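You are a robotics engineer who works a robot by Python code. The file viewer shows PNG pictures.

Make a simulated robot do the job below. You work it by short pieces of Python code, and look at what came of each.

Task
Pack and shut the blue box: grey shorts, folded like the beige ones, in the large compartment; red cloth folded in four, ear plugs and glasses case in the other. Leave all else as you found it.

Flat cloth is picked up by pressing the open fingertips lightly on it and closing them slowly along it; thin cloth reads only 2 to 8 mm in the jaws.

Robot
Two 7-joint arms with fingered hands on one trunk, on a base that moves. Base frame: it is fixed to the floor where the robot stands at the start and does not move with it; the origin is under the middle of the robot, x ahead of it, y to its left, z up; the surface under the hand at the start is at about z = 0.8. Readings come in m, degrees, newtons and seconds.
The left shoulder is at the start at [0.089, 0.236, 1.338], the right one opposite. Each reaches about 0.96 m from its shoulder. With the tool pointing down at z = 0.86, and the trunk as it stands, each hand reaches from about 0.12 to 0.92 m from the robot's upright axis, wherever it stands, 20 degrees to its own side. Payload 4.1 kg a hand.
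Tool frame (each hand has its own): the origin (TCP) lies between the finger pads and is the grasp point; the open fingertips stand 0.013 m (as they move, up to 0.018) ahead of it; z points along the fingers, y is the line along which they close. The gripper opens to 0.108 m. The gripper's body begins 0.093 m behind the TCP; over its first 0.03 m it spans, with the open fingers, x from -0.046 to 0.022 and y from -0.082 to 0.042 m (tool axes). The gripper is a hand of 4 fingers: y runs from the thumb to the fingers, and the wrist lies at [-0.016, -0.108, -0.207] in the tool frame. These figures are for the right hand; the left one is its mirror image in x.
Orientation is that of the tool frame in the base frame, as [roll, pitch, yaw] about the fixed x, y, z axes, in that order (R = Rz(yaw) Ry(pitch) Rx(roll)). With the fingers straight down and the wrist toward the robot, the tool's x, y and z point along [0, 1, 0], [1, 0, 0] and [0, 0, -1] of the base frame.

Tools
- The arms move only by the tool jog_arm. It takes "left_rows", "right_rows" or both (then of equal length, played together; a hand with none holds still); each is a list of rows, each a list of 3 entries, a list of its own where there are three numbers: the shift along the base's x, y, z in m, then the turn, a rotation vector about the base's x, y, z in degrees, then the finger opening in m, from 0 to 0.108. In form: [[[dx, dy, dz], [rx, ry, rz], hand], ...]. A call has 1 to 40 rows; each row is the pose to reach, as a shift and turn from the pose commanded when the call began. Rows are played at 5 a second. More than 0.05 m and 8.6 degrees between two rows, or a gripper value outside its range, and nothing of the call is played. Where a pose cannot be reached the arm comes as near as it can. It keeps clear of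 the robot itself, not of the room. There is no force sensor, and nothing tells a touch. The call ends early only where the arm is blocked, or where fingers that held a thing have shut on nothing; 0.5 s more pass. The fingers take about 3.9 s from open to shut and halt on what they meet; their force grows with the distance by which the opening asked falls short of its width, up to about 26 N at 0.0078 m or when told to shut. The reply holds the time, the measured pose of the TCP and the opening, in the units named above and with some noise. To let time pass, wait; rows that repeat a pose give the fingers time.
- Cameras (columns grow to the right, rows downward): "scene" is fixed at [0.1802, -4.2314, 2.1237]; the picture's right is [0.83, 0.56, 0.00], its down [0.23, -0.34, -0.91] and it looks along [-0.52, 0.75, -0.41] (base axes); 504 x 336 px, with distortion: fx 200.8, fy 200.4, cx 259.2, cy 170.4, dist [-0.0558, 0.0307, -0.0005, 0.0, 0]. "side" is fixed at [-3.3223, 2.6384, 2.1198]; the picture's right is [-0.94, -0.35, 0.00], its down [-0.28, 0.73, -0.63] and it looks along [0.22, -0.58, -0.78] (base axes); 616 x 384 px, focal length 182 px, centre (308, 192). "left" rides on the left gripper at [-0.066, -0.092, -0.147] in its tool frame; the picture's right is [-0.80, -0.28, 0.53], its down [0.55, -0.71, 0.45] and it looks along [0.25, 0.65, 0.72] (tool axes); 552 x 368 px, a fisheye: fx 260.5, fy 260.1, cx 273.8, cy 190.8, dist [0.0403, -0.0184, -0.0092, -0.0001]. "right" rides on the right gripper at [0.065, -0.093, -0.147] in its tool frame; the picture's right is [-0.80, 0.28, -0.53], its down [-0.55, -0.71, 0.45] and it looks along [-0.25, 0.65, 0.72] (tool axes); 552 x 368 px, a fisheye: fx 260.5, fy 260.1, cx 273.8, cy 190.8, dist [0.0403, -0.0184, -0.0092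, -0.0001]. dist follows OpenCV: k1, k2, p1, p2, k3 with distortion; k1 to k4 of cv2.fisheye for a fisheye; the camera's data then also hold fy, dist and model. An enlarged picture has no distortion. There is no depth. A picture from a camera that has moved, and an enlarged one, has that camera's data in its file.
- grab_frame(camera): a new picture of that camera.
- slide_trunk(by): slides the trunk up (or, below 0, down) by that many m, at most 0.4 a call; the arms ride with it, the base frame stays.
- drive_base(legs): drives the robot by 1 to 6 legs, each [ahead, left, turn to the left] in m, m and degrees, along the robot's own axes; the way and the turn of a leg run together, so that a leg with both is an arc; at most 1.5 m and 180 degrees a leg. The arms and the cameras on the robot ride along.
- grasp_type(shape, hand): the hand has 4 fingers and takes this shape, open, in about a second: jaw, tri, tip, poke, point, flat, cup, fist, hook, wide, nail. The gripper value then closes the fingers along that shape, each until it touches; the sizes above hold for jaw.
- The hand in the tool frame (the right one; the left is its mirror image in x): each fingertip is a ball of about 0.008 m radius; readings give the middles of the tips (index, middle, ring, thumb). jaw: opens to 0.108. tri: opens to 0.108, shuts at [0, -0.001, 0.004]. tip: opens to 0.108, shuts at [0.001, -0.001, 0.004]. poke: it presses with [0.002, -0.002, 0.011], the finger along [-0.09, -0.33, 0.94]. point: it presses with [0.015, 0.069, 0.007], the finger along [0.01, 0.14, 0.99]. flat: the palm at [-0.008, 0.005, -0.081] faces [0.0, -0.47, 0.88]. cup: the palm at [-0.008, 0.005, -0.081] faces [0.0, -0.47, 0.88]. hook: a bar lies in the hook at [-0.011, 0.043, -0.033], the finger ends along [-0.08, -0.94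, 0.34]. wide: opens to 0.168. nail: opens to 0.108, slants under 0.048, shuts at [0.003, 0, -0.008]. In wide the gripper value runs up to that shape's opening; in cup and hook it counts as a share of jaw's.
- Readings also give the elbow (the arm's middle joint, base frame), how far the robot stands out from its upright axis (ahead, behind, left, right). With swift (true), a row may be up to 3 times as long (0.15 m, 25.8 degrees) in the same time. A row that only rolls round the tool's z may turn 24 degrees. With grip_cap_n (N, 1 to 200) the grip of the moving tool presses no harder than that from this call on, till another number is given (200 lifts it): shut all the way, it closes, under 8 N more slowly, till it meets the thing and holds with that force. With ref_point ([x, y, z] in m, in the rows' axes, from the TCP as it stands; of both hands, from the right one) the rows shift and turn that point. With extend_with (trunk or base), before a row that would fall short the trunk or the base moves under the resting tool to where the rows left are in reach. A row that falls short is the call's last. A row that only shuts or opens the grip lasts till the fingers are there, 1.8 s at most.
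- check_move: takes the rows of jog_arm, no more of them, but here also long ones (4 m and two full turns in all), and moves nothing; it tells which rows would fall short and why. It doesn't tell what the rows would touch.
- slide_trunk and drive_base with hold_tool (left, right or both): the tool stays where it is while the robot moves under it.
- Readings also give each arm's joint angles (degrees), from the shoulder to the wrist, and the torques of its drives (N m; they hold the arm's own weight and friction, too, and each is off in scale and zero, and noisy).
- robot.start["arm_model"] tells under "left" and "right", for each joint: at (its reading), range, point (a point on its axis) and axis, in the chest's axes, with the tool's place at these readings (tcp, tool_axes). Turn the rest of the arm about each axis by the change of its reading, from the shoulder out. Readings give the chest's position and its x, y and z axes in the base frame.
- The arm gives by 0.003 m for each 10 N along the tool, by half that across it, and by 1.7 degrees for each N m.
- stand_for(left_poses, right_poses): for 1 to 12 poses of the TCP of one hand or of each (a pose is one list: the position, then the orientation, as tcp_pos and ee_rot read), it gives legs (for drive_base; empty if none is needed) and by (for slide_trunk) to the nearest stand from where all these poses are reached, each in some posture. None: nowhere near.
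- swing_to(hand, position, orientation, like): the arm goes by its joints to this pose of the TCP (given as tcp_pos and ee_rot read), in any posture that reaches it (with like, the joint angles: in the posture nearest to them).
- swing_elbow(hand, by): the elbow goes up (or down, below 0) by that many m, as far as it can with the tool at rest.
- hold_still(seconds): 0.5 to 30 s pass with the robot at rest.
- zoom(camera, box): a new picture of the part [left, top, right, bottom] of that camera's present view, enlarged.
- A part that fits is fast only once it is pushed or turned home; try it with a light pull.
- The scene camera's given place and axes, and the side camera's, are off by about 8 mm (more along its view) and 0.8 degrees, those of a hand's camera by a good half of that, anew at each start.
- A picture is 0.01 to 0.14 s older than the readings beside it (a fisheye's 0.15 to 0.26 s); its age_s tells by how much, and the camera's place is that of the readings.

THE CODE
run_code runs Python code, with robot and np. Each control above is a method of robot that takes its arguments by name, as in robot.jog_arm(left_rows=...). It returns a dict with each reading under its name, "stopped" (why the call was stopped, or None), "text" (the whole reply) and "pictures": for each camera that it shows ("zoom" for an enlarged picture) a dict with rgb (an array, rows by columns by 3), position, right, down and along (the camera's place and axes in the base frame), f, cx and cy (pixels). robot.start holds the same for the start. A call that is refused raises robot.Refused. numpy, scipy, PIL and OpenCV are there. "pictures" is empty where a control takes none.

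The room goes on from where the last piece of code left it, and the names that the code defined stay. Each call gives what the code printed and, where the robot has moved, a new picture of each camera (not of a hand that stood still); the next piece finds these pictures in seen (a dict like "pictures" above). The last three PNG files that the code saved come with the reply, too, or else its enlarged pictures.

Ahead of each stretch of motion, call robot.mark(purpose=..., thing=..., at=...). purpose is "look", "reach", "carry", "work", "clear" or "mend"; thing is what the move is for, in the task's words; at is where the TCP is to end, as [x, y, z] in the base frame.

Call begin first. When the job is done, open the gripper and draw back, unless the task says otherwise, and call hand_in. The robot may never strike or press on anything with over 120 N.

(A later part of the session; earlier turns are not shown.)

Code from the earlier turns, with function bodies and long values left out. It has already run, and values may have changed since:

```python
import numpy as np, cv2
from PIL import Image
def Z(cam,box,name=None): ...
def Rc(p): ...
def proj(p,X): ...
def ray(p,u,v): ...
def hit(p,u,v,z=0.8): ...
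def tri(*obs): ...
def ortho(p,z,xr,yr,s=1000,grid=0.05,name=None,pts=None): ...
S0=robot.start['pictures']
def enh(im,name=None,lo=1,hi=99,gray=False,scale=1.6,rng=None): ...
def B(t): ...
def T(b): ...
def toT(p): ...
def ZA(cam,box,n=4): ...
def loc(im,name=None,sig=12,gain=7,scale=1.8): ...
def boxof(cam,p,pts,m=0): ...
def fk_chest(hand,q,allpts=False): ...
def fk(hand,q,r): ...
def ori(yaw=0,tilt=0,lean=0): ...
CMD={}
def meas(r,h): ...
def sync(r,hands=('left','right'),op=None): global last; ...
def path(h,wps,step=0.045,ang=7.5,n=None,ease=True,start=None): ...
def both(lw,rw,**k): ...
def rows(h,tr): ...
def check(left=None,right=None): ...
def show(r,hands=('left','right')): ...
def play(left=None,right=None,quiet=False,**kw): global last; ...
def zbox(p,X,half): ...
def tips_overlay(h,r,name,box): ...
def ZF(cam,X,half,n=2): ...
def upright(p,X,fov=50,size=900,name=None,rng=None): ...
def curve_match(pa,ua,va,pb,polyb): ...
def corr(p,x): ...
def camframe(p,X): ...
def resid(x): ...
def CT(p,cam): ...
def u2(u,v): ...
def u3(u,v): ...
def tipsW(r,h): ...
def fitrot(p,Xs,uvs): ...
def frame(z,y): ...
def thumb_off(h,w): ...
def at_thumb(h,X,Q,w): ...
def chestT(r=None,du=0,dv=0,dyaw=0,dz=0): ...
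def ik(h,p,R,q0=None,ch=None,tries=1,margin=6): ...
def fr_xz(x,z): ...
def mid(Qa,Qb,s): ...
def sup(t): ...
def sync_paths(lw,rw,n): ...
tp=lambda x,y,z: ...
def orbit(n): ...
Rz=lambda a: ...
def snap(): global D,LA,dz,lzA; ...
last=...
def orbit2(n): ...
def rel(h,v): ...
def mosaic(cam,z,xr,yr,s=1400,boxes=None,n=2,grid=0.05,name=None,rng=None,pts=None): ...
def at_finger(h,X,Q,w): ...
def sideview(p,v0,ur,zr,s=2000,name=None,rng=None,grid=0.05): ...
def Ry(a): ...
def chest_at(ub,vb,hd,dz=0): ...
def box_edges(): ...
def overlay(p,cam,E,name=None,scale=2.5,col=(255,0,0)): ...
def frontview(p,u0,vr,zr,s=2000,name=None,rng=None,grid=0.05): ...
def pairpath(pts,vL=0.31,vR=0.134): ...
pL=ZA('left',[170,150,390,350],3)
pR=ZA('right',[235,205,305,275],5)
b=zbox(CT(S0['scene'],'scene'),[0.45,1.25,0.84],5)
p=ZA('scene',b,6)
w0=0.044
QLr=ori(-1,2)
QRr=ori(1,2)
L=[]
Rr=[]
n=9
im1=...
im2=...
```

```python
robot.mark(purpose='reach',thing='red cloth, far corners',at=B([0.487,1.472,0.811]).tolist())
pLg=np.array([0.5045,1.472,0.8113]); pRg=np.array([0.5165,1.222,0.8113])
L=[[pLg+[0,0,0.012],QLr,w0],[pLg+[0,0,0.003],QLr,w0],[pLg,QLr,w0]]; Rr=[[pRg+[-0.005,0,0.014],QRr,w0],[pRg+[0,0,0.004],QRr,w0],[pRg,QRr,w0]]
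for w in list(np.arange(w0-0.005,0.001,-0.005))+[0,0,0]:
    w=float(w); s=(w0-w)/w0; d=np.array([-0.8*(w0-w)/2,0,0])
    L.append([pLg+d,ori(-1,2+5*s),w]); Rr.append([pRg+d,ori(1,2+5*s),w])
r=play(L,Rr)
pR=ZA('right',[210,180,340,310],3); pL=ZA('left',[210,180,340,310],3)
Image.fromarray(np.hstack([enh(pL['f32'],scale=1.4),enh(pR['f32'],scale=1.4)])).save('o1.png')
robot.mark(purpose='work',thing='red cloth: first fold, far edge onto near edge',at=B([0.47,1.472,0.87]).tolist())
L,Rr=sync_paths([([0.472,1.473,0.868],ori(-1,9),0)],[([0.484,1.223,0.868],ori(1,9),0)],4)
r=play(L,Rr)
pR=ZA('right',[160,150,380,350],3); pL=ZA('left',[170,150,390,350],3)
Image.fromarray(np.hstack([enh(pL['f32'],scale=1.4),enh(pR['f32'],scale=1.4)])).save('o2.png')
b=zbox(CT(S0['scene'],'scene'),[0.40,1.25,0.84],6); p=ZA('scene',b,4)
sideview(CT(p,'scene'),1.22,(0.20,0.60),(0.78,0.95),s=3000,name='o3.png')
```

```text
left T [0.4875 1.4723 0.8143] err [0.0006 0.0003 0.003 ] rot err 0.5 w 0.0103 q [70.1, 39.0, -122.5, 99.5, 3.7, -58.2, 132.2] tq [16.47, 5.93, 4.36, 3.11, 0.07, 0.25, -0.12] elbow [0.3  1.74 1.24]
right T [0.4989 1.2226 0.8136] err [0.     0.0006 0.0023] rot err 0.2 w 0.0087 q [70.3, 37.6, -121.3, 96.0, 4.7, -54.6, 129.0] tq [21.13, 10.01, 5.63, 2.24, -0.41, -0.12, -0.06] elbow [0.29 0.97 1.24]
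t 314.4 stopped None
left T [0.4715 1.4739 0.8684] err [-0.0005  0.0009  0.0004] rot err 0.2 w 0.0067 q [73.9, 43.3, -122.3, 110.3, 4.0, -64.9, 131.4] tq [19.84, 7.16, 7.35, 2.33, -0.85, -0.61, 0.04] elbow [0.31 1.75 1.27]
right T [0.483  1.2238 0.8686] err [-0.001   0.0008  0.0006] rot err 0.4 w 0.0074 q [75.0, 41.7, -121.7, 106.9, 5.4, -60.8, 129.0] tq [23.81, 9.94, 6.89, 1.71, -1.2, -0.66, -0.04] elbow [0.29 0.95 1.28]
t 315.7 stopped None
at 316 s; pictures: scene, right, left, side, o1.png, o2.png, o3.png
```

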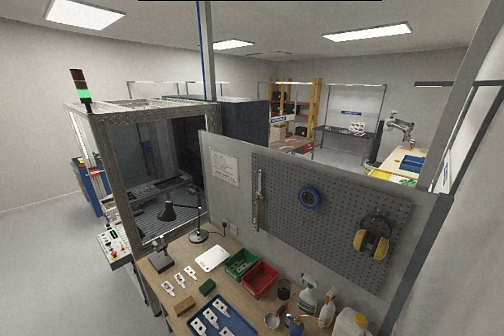

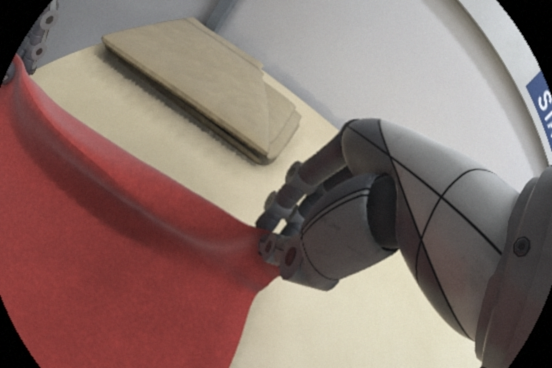

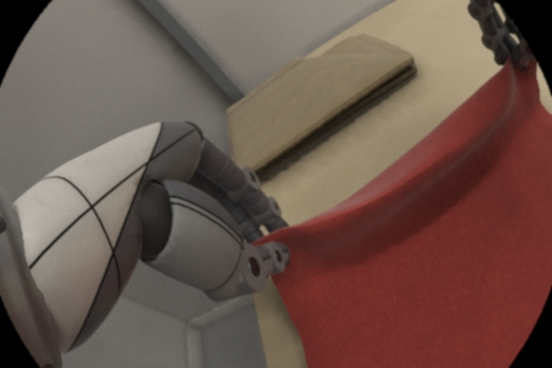

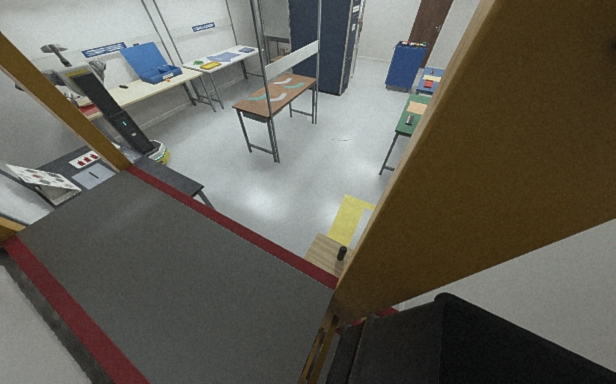

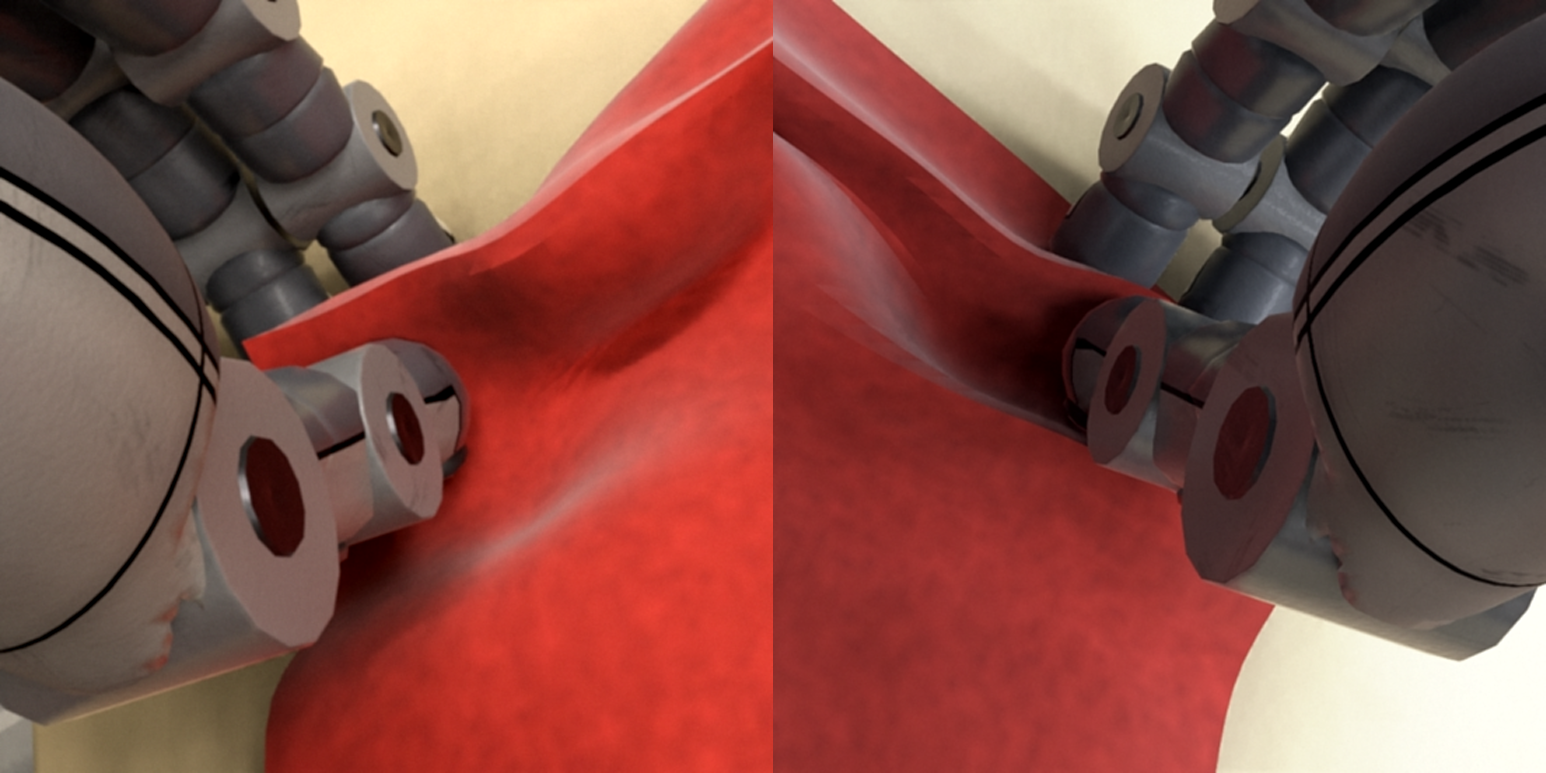

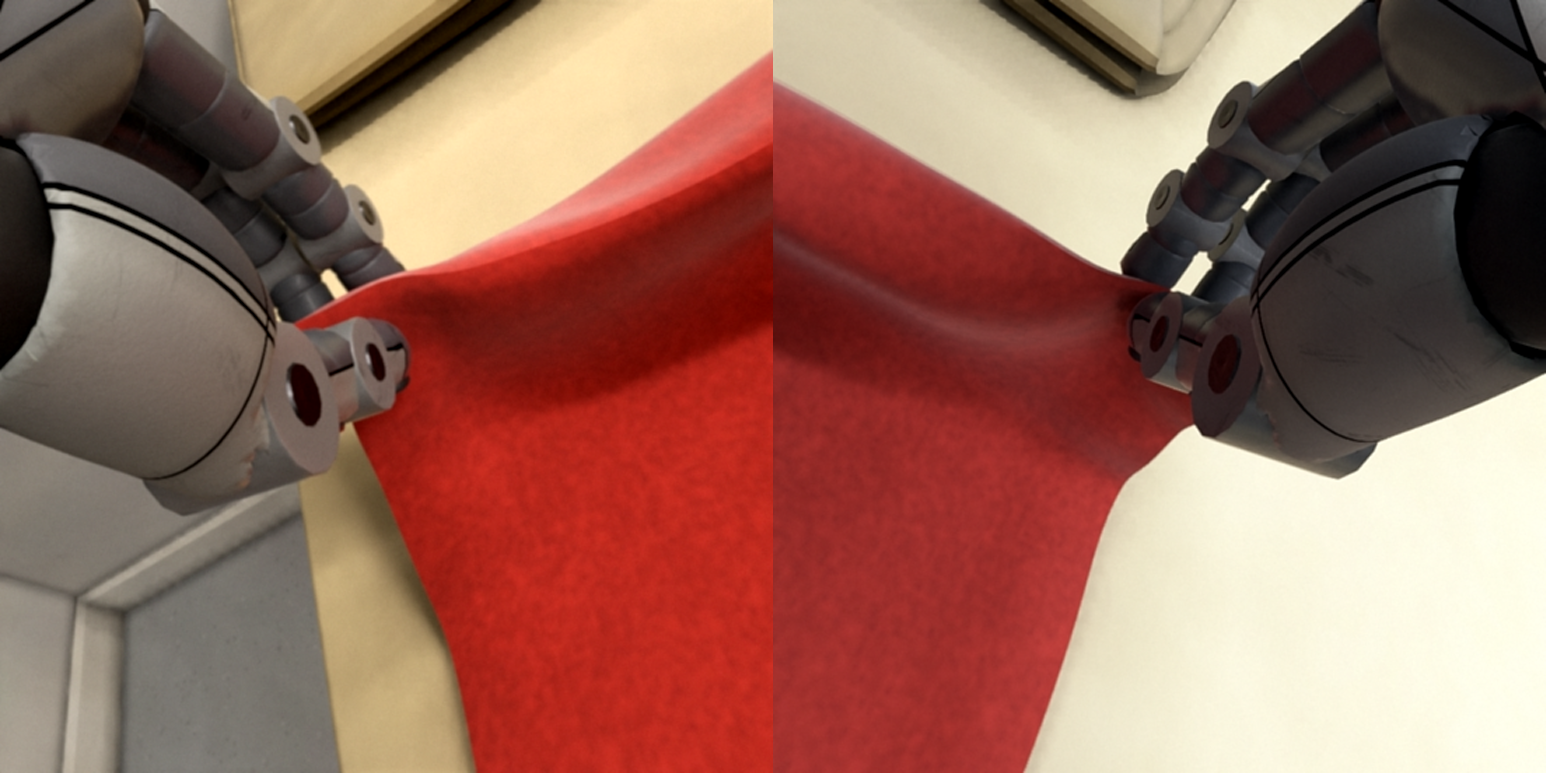

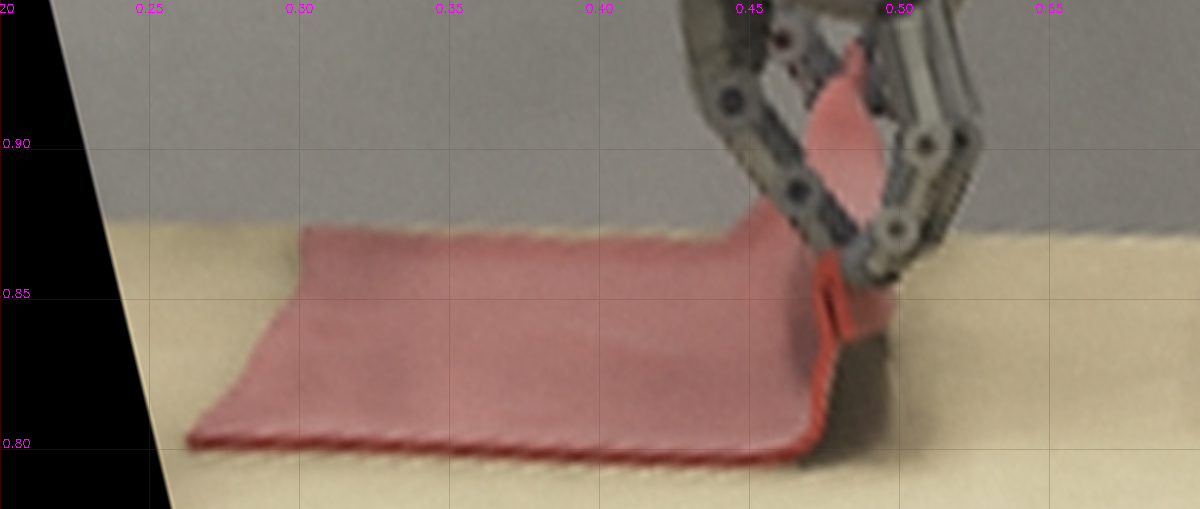

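```python
robot.mark(purpose='work',thing='red cloth: first fold, far edge onto near edge',at=B([0.315,1.49,0.85]).tolist())
pts=[(0.455,0.893,12,0.004),(0.405,0.905,17,0.009),(0.358,0.888,22,0.014),(0.325,0.853,26,0.018)]
lw=[([u-0.012,1.473+dv,z],ori(-1,tl),0) for u,z,tl,dv in pts]; rw=[([u,1.222+dv,z],ori(1,tl),0) for u,z,tl,dv in pts]
L,Rr=sync_paths(lw,rw,9)
c=check(L,Rr)
if 'every row' in c['text']:
    r=play(L,Rr)
    im1,_=mosaic('right',0.804,(0.18,0.48),(1.16,1.40),s=3000,boxes=[[100,150,330,368]],grid=0.02,pts=[T(t) for t in tipsW(last,'right')])
    im2,_=mosaic('left',0.804,(0.18,0.48),(1.32,1.56),s=3000,boxes=[[220,150,450,368]],grid=0.02,pts=[T(t) for t in tipsW(last,'left')])
    Image.fromarray(np.hstack([im2,im1])).save('o1.png')
    b=zbox(CT(S0['scene'],'scene'),[0.35,1.25,0.84],6); p=ZA('scene',b,4)
    sideview(CT(p,'scene'),1.21,(0.18,0.50),(0.78,0.95),s=3000,name='o2.png')
```

```text
CHECK every row is in reach
left fingertips at the last pose, as now bent (base frame): [[0.507, 1.433, 0.855], [0.507, 1.451, 0.854], [0.501, 1.469, 0.855], [0.489, 1.441, 0.851]]
right fingertips at the last pose, as now bent (base frame): [[0.489, 1.199, 0.855], [0.485, 1.181, 0.855], [0.476, 1.165, 0.856], [0.472, 1.194, 0.853]]
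left T [0.3127 1.4914 0.8531] err [-0.0003  0.0004  0.0001] rot err 0.4 w 0.0053 q [47.5, 43.8, -120.3, 120.5, -31.7, -97.0, 128.3] tq [13.56, 6.4, 4.77, 6.55, -1.36, -0.73, -0.04] elbow [0.22 1.8  1.14]
right T [0.325  1.241  0.8532] err [-0.      0.001   0.0002] rot err 0.3 w 0.0074 q [52.2, 38.2, -121.5, 118.2, -26.6, -96.8, 128.7] tq [16.73, 8.41, 5.45, 6.83, -1.62, -1.04, 0.1] elbow [0.22 0.93 1.14]
t 318.5 stopped None
at 318 s; pictures: scene, right, left, side, o1.png, o2.png
```

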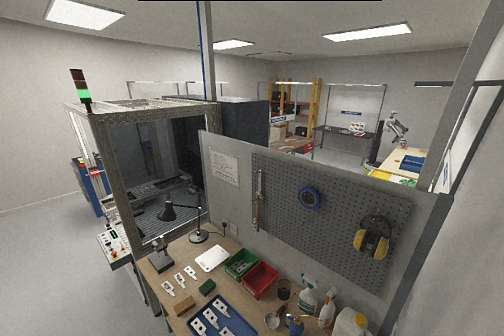

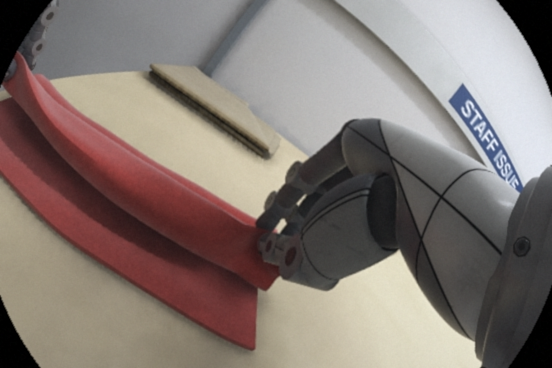

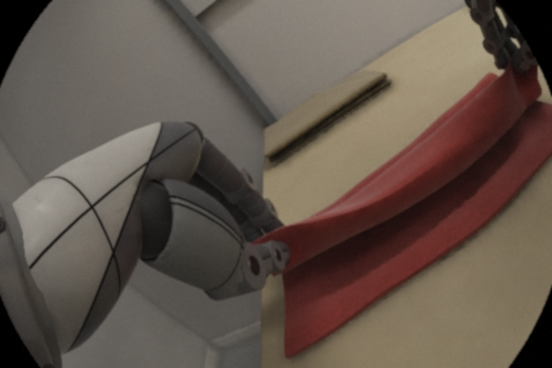

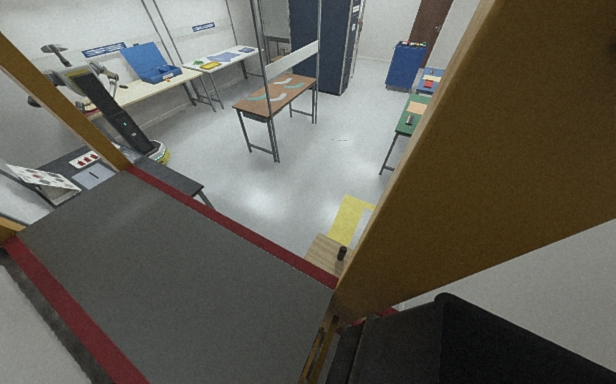

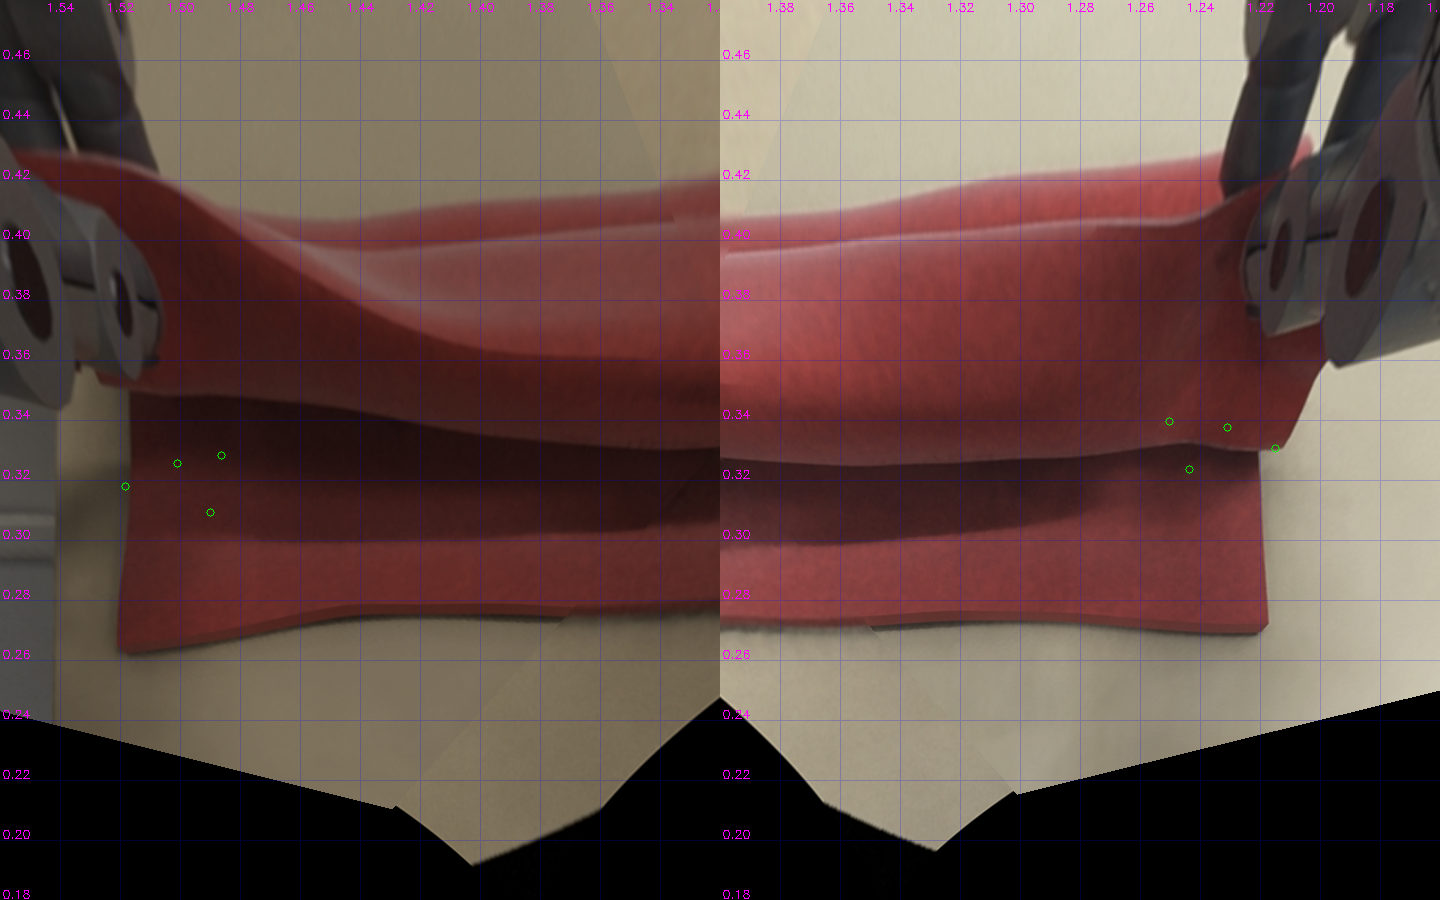

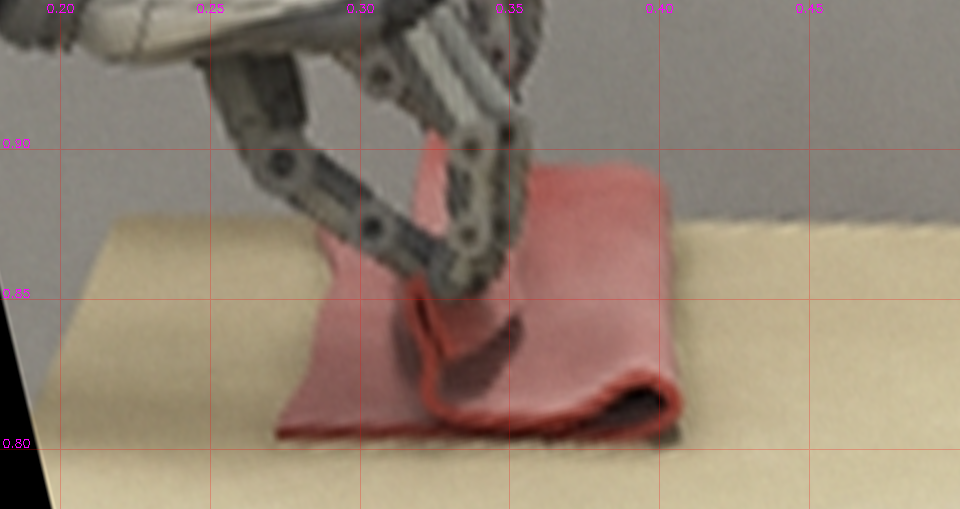

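```python
robot.mark(purpose='clear',thing='red cloth',at=B([0.30,1.49,0.89]).tolist())
L=[[np.array([0.309,1.492,0.849]),ori(-1,27),0],[np.array([0.306,1.493,0.845]),ori(-1,28),0]]
Rr=[[np.array([0.32,1.242,0.849]),ori(1,27),0],[np.array([0.316,1.243,0.845]),ori(1,28),0]]
for i in range(1,6):
    w=0.0065+0.0055*i
    L.append([np.array([0.306-0.002*i,1.493,0.845+0.002*i]),ori(-1,28),w]); Rr.append([np.array([0.316-0.002*i,1.243,0.845+0.002*i]),ori(1,28),w])
L+=[[np.array([0.29,1.493,0.872]),ori(-3,25),0.04],[np.array([0.292,1.488,0.90]),ori(-9,21),0.045]]
Rr+=[[np.array([0.30,1.243,0.872]),ori(3,25),0.04],[np.array([0.298,1.24,0.90]),ori(9,21),0.045]]
QL2=Ry(-3)@ori(-90,0); QR2=Ry(8)@ori(90,0)
L2=path('left',[([0.36,1.40,0.94],ori(-50,10),0.048),([0.395,1.26,0.92],QL2,0.048)],start=L[-1],n=12)
R2=path('right',[([0.29,1.225,0.935],ori(50,10),0.048),([0.285,1.225,0.92],QR2,0.048)],start=Rr[-1],n=12)
c=check(L+L2,Rr+R2)
if 'every row' in c['text']:
    r=play(L,Rr)
    b=zbox(CT(S0['scene'],'scene'),[0.35,1.25,0.84],6); p=ZA('scene',b,4)
    sideview(CT(p,'scene'),1.21,(0.18,0.50),(0.78,0.95),s=3000,name='o2.png')
```

```text
CHECK every row is in reach
left fingertips at the last pose, as now bent (base frame): [[0.539, 1.189, 0.916], [0.554, 1.191, 0.915], [0.572, 1.195, 0.919], [0.544, 1.208, 0.919]]
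right fingertips at the last pose, as now bent (base frame): [[0.426, 1.197, 0.914], [0.444, 1.193, 0.918], [0.46, 1.185, 0.924], [0.429, 1.181, 0.921]]
left T [0.2917 1.4889 0.9003] err [-0.0003  0.0009  0.0003] rot err 0.2 w 0.0414 q [49.9, 50.7, -119.3, 131.9, -31.4, -90.6, 119.7] tq [12.64, 7.01, 5.07, 7.05, -1.33, -0.58, 0.02] elbow [0.21 1.83 1.17]
right T [0.2973 1.2404 0.9004] err [-0.0007  0.0004  0.0004] rot err 0.2 w 0.0435 q [54.3, 45.2, -120.7, 130.1, -27.6, -91.3, 120.3] tq [15.77, 9.82, 5.09, 7.44, -1.83, -0.69, 0.13] elbow [0.22 0.9  1.17]
t 320.8 stopped None
at 321 s; pictures: scene, right, left, side, o2.png
```

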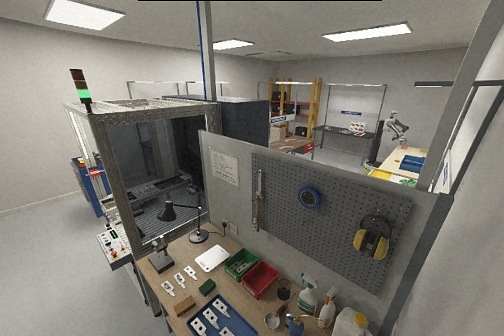

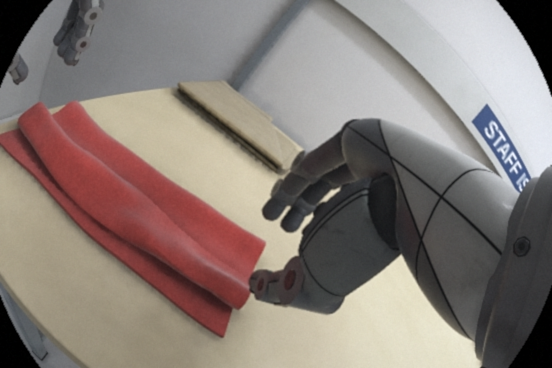

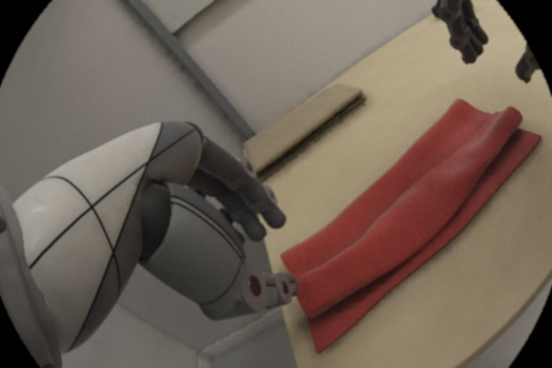

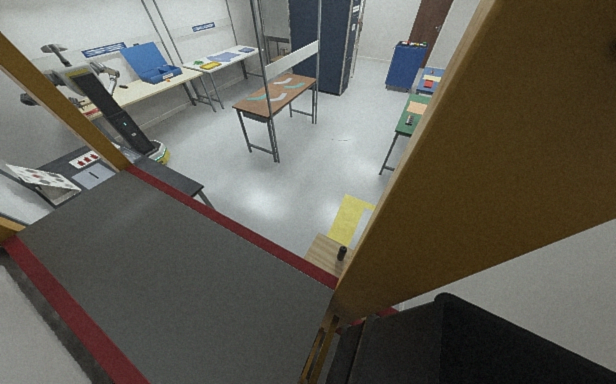

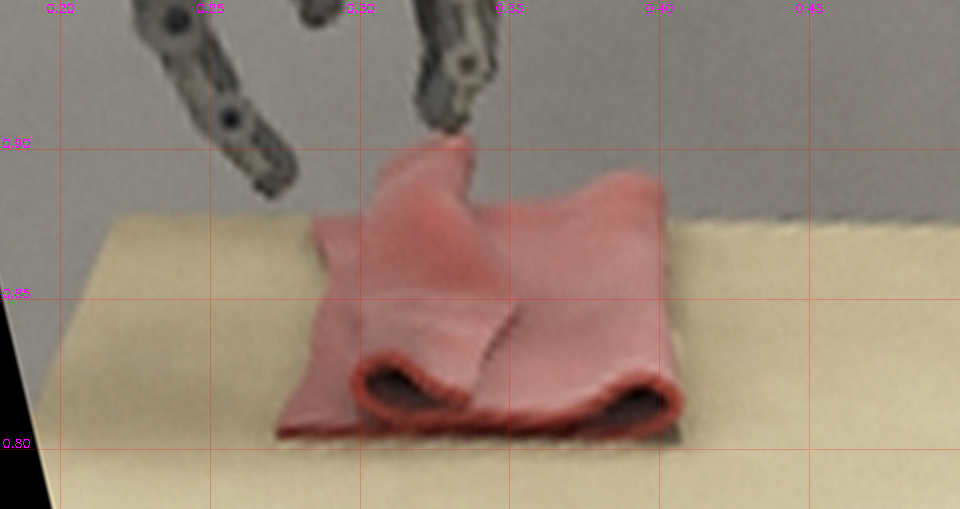

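```python
im1,_=mosaic('right',0.815,(0.20,0.46),(1.18,1.56),s=2400,boxes=[[0,80,300,368]],grid=0.02)
im2,_=mosaic('left',0.815,(0.20,0.46),(1.18,1.56),s=2400,boxes=[[260,80,552,368]],grid=0.02)
Image.fromarray(np.hstack([im2,im1])).save('o1.png')
for tl in (-15,-5):
    for u in (0.35,0.235):
        for h,v,yw in (('left',1.46,-8),('right',1.275,8)):
            p_,Q,_=at_finger(h,[u,v,0.818],ori(yw,tl),0.07); print(tl,u,h,ik(h,p_,Q))
```

```text
-15 0.35 left (array([ 40.,  46., -85., 124.,  20., -78.,  88.]), np.float64(0.0), np.float64(0.0), array([0.19, 1.82, 1.12]))
-15 0.35 right (array([ 44.,  40., -88., 121.,  22., -78.,  89.]), np.float64(0.0), np.float64(0.0), array([0.2 , 0.92, 1.12]))
-15 0.235 left (array([ 30.,  46., -92., 135.,   5., -88.,  94.]), np.float64(0.0), np.float64(0.0), array([0.14, 1.83, 1.08]))
-15 0.235 right (array([ 35.,  40., -95., 133.,   8., -89.,  95.]), np.float64(0.0), np.float64(0.0), array([0.15, 0.91, 1.08]))
-5 0.35 left (array([ 23.,  42., -73., 123.,   1., -79.,  78.]), np.float64(0.0), np.float64(0.0), array([0.11, 1.81, 1.05]))
-5 0.35 right (array([ 31.,  39., -82., 121.,   3., -80.,  84.]), np.float64(0.0), np.float64(0.0), array([0.13, 0.91, 1.06]))
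-5 0.235 left (array([  8.,  40., -76., 132., -15., -86.,  76.]), np.float64(0.0), np.float64(0.0), array([0.01, 1.81, 1.02]))
-5 0.235 right (array([  9.,  34., -77., 129., -14., -88.,  73.]), np.float64(0.0), np.float64(0.0), array([-0.  ,  0.93,  1.  ]))
at 321 s; pictures: o1.png
```

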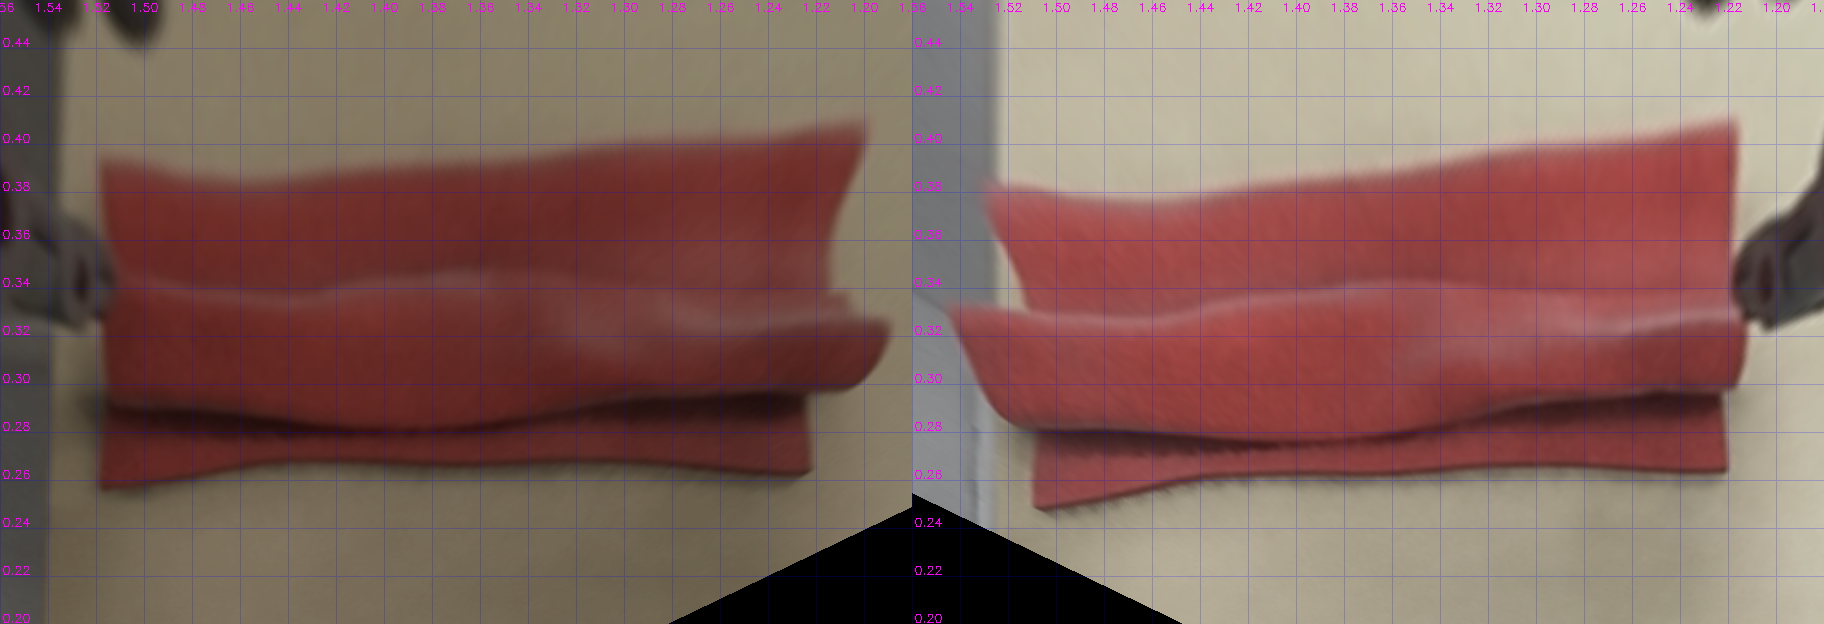

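```python
robot.mark(purpose='mend',thing='red cloth: stroke the turned-back edge flat',at=B([0.18,1.46,0.83]).tolist())
def stroke(h,v,yw):
    Q=ori(yw,-14); w=0.07
    wp=[at_finger(h,[0.342,v,0.87],ori(yw,-5),0.062),at_finger(h,[0.338,v,0.832],Q,w),at_finger(h,[0.333,v,0.8185],Q,w)]
    rows_=path(h,wp,n=7)
    for u,z in ((0.322,0.818),(0.305,0.818),(0.285,0.818),(0.265,0.8175),(0.245,0.8165),(0.228,0.816),(0.215,0.817),(0.21,0.83)):
        rows_.append(at_finger(h,[u,v,z],Q,w))
    return rows_
L=stroke('left',1.455,-5); Rr=stroke('right',1.28,5)
c=check(L,Rr)
if 'every row' in c['text']:
    r=play(L,Rr)
    b=zbox(CT(S0['scene'],'scene'),[0.32,1.25,0.84],6); p=ZA('scene',b,4)
    sideview(CT(p,'scene'),1.21,(0.16,0.48),(0.78,0.95),s=3000,name='o2.png')
    im1,_=mosaic('right',0.81,(0.18,0.46),(1.18,1.56),s=2400,boxes=[[0,0,300,300]],grid=0.02)
    im2,_=mosaic('left',0.81,(0.18,0.46),(1.18,1.56),s=2400,boxes=[[260,0,552,300]],grid=0.02)
    Image.fromarray(np.hstack([im2,im1])).save('o1.png')
```

```text
CHECK every row is in reach
left fingertips at the last pose, as now bent (base frame): [[0.372, 1.415, 0.833], [0.376, 1.432, 0.833], [0.38, 1.449, 0.837], [0.318, 1.436, 0.849]]
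right fingertips at the last pose, as now bent (base frame): [[0.352, 1.255, 0.834], [0.352, 1.237, 0.834], [0.352, 1.218, 0.838], [0.294, 1.246, 0.849]]
left T [0.169  1.4593 0.8449] err [-0.0004  0.0007  0.0006] rot err 0.2 w 0.0725 q [49.2, 42.9, -116.3, 139.7, 4.2, -90.6, 120.0] tq [13.2, 5.02, 4.76, 7.67, -1.17, -0.24, -0.02] elbow [0.23 1.79 1.14]
right T [0.1694 1.2769 0.8447] err [-0.      0.0004  0.0004] rot err 0.2 w 0.0692 q [52.6, 36.6, -115.8, 137.5, 9.0, -91.5, 120.5] tq [15.78, 6.24, 5.63, 7.78, -1.56, -0.24, -0.08] elbow [0.23 0.95 1.14]
t 324.4 stopped None
at 324 s; pictures: scene, right, left, side, o2.png, o1.png
```

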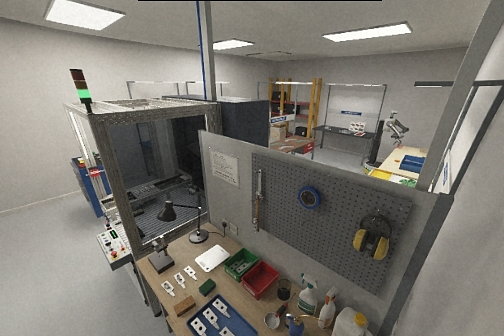

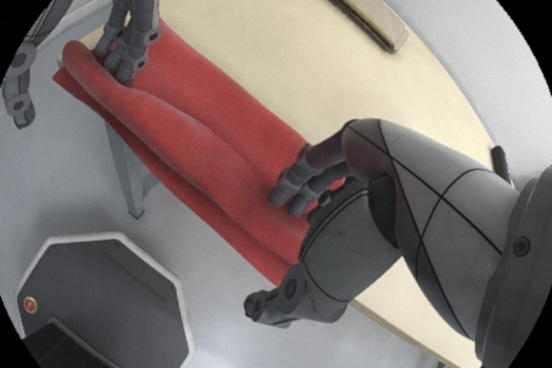

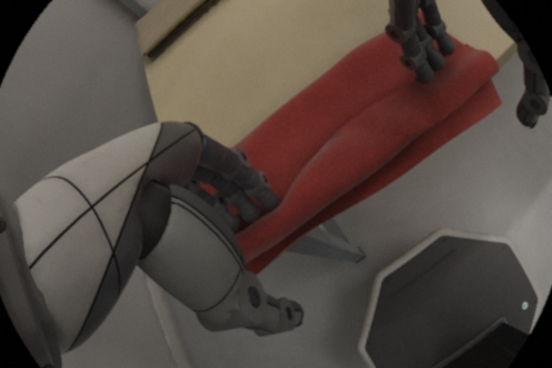

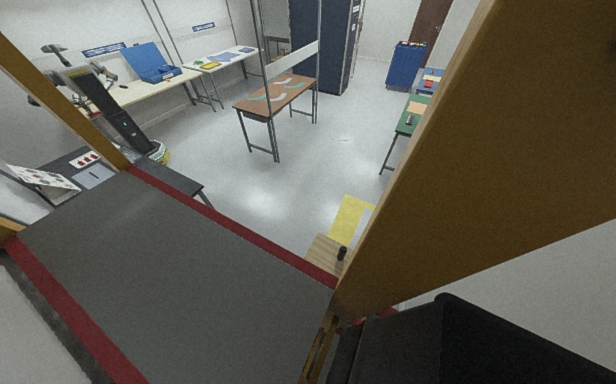

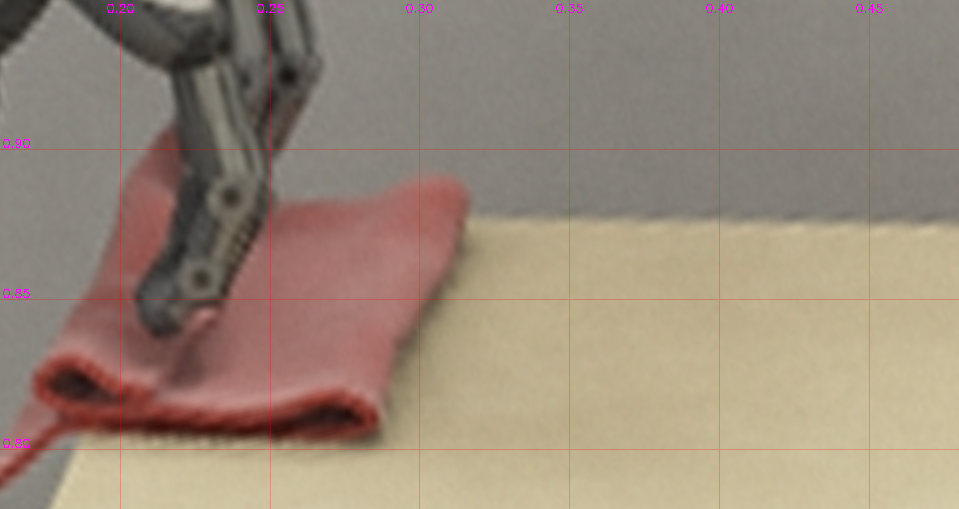

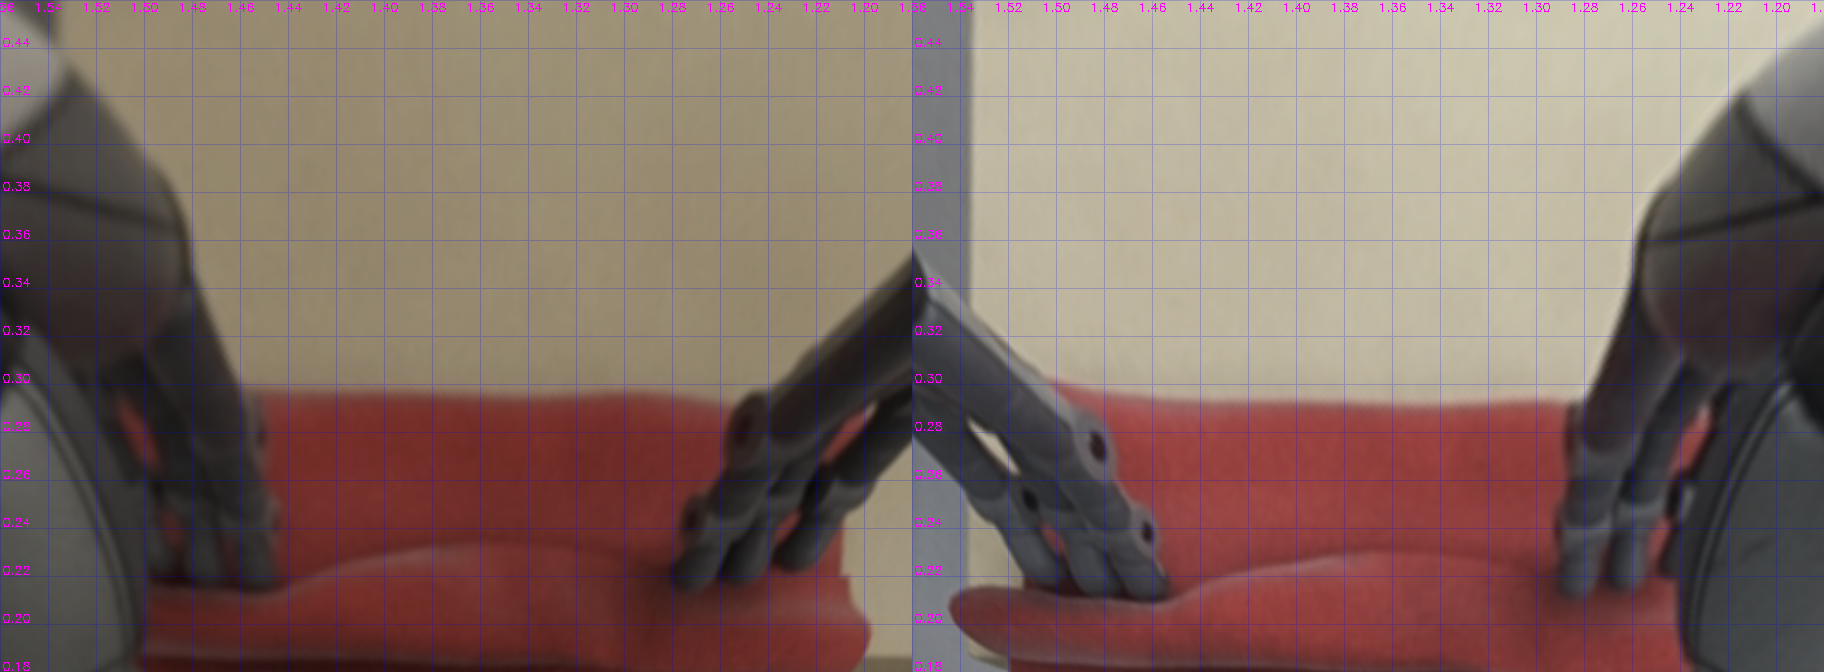

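```python
pR=ZA('right',[30,0,350,320],4); enh(pR['f32'],'o1.png',scale=1.9)
pL=ZA('left',[200,0,520,320],4); enh(pL['f32'],'o2.png',scale=1.9)
b=zbox(CT(S0['scene'],'scene'),[0.22,1.25,0.82],5); p=ZA('scene',b,8)
sideview(CT(p,'scene'),1.21,(0.10,0.36),(0.74,0.92),s=4000,name='o3.png',grid=0.02)
print([T(t).round(4) for t in tipsW(last,'right')],[T(t).round(4) for t in tipsW(last,'left')])
```

```text
[array([0.2079, 1.2895, 0.8303]), array([0.2109, 1.2699, 0.83  ]), array([0.2136, 1.252 , 0.8338]), array([0.1268, 1.2687, 0.852 ])] [array([0.2081, 1.4473, 0.8311]), array([0.2106, 1.4656, 0.8302]), array([0.2132, 1.4834, 0.8344]), array([0.1274, 1.468 , 0.852 ])]
at 324 s; pictures: o1.png, o2.png, o3.png
```

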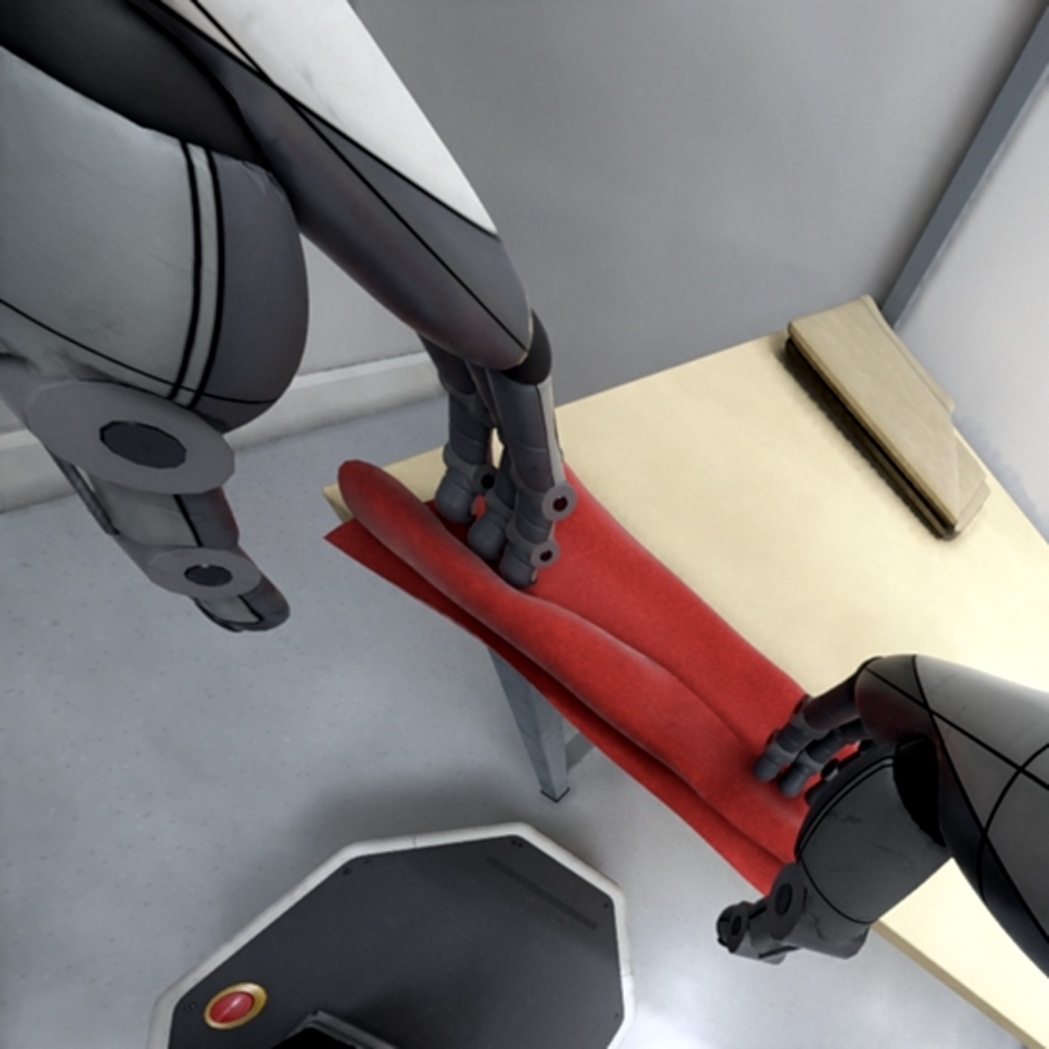

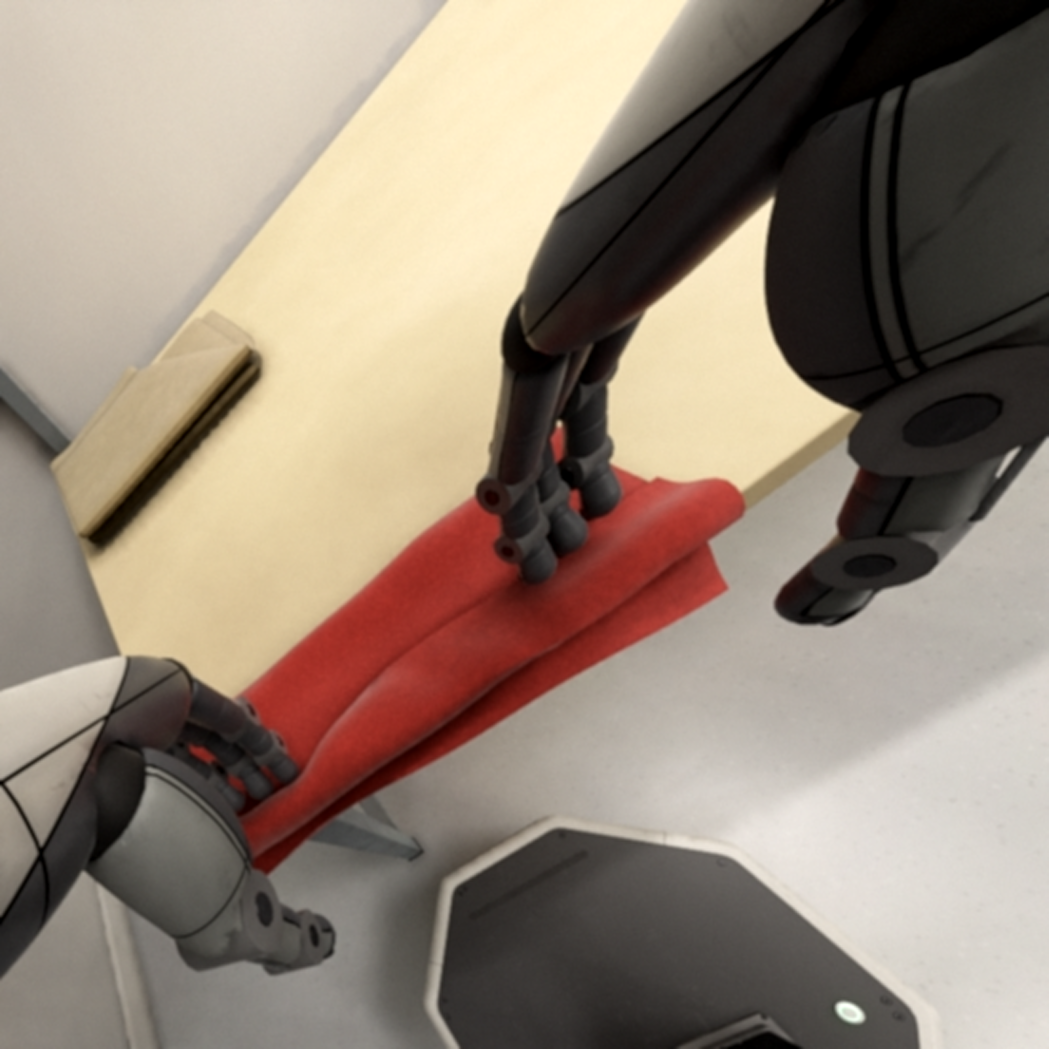

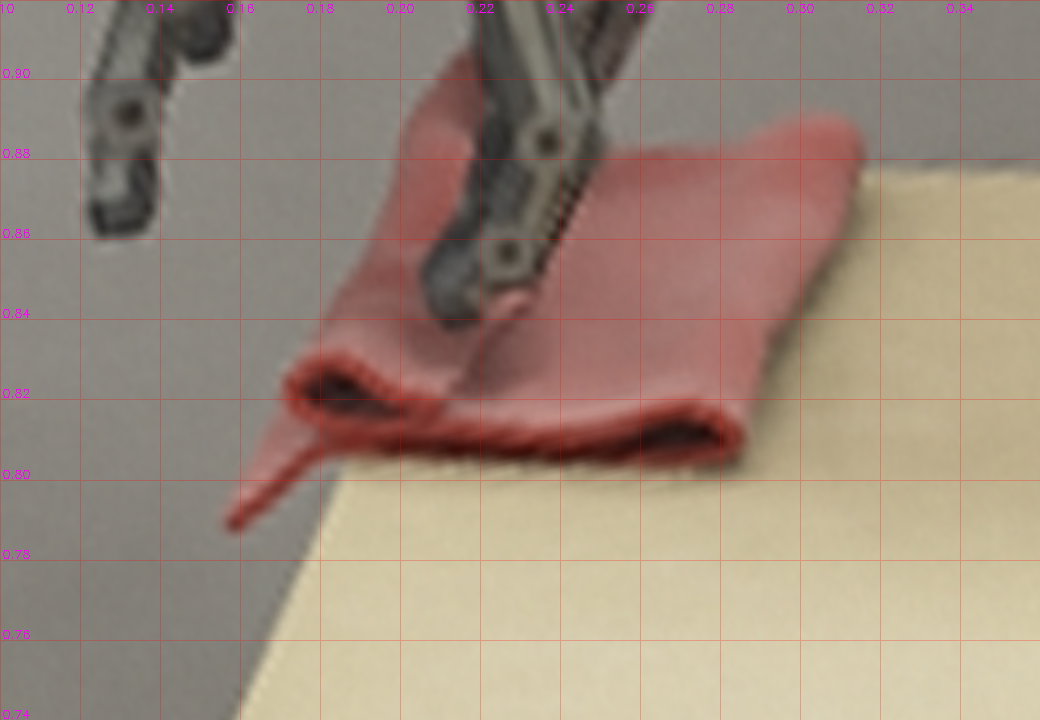

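```python
robot.mark(purpose='mend',thing='red cloth: turn the flap over with the thumbs',at=B([0.21,1.44,0.815]).tolist())
def flip(h,v,yw):
    w=0.02; uf=0.268
    def P(w,zt,zf=0.8115):
        gap=w+0.0155; tl=np.degrees(np.arcsin((zf-zt+0.001)/gap))
        return at_finger(h,[uf,v,zf],ori(yw,tl),float(w))
    a=P(w,0.8145)
    up=[a[0]+[0,0,0.03],a[1],0.03]
    rows_=path(h,[(CMD[h][0]+[0.015,0,0.012],None,0.06),up,(a[0]+[0,0,0.008],a[1],w)],n=9)
    rows_+=[[a[0]+[0,0,0.002],a[1],w],a]
    for w in np.arange(0.0255,0.105,0.0055):
        ut=uf-(w+0.0155)*np.cos(np.radians(yw))
        rows_.append(P(w,float(np.interp(ut,[0.15,0.18,0.21,0.23],[0.809,0.816,0.8165,0.8145]))))
    return rows_
L=flip('left',1.432,-15); Rr=flip('right',1.297,15)
c=check(L,Rr)
if 'every row' in c['text']:
    r=play(L,Rr)
    b=zbox(CT(S0['scene'],'scene'),[0.22,1.25,0.82],5); p=ZA('scene',b,6)
    sideview(CT(p,'scene'),1.21,(0.10,0.36),(0.74,0.92),s=4000,name='o3.png',grid=0.02)
```

```text
CHECK every row is in reach
left fingertips at the last pose, as now bent (base frame): [[0.421, 1.388, 0.811], [0.429, 1.405, 0.811], [0.436, 1.422, 0.815], [0.348, 1.433, 0.81]]
right fingertips at the last pose, as now bent (base frame): [[0.406, 1.262, 0.812], [0.409, 1.243, 0.812], [0.412, 1.226, 0.816], [0.324, 1.236, 0.811]]
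left T [0.2104 1.4481 0.8158] err [-0.0003  0.0008  0.0016] rot err 0.4 w 0.1053 q [47.0, 42.0, -120.7, 128.6, -16.7, -84.2, 115.9] tq [11.49, 6.44, 4.3, 5.95, -0.9, -0.3, -0.03] elbow [0.22 1.79 1.13]
right T [0.2101 1.2824 0.8159] err [-0.0006  0.0007  0.0017] rot err 0.3 w 0.1035 q [50.1, 36.8, -121.3, 127.3, -13.0, -85.0, 115.8] tq [14.36, 7.56, 4.68, 7.28, -1.16, -0.14, -0.01] elbow [0.22 0.94 1.12]
t 330.1 stopped None
at 330 s; pictures: scene, right, left, side, o3.png
```

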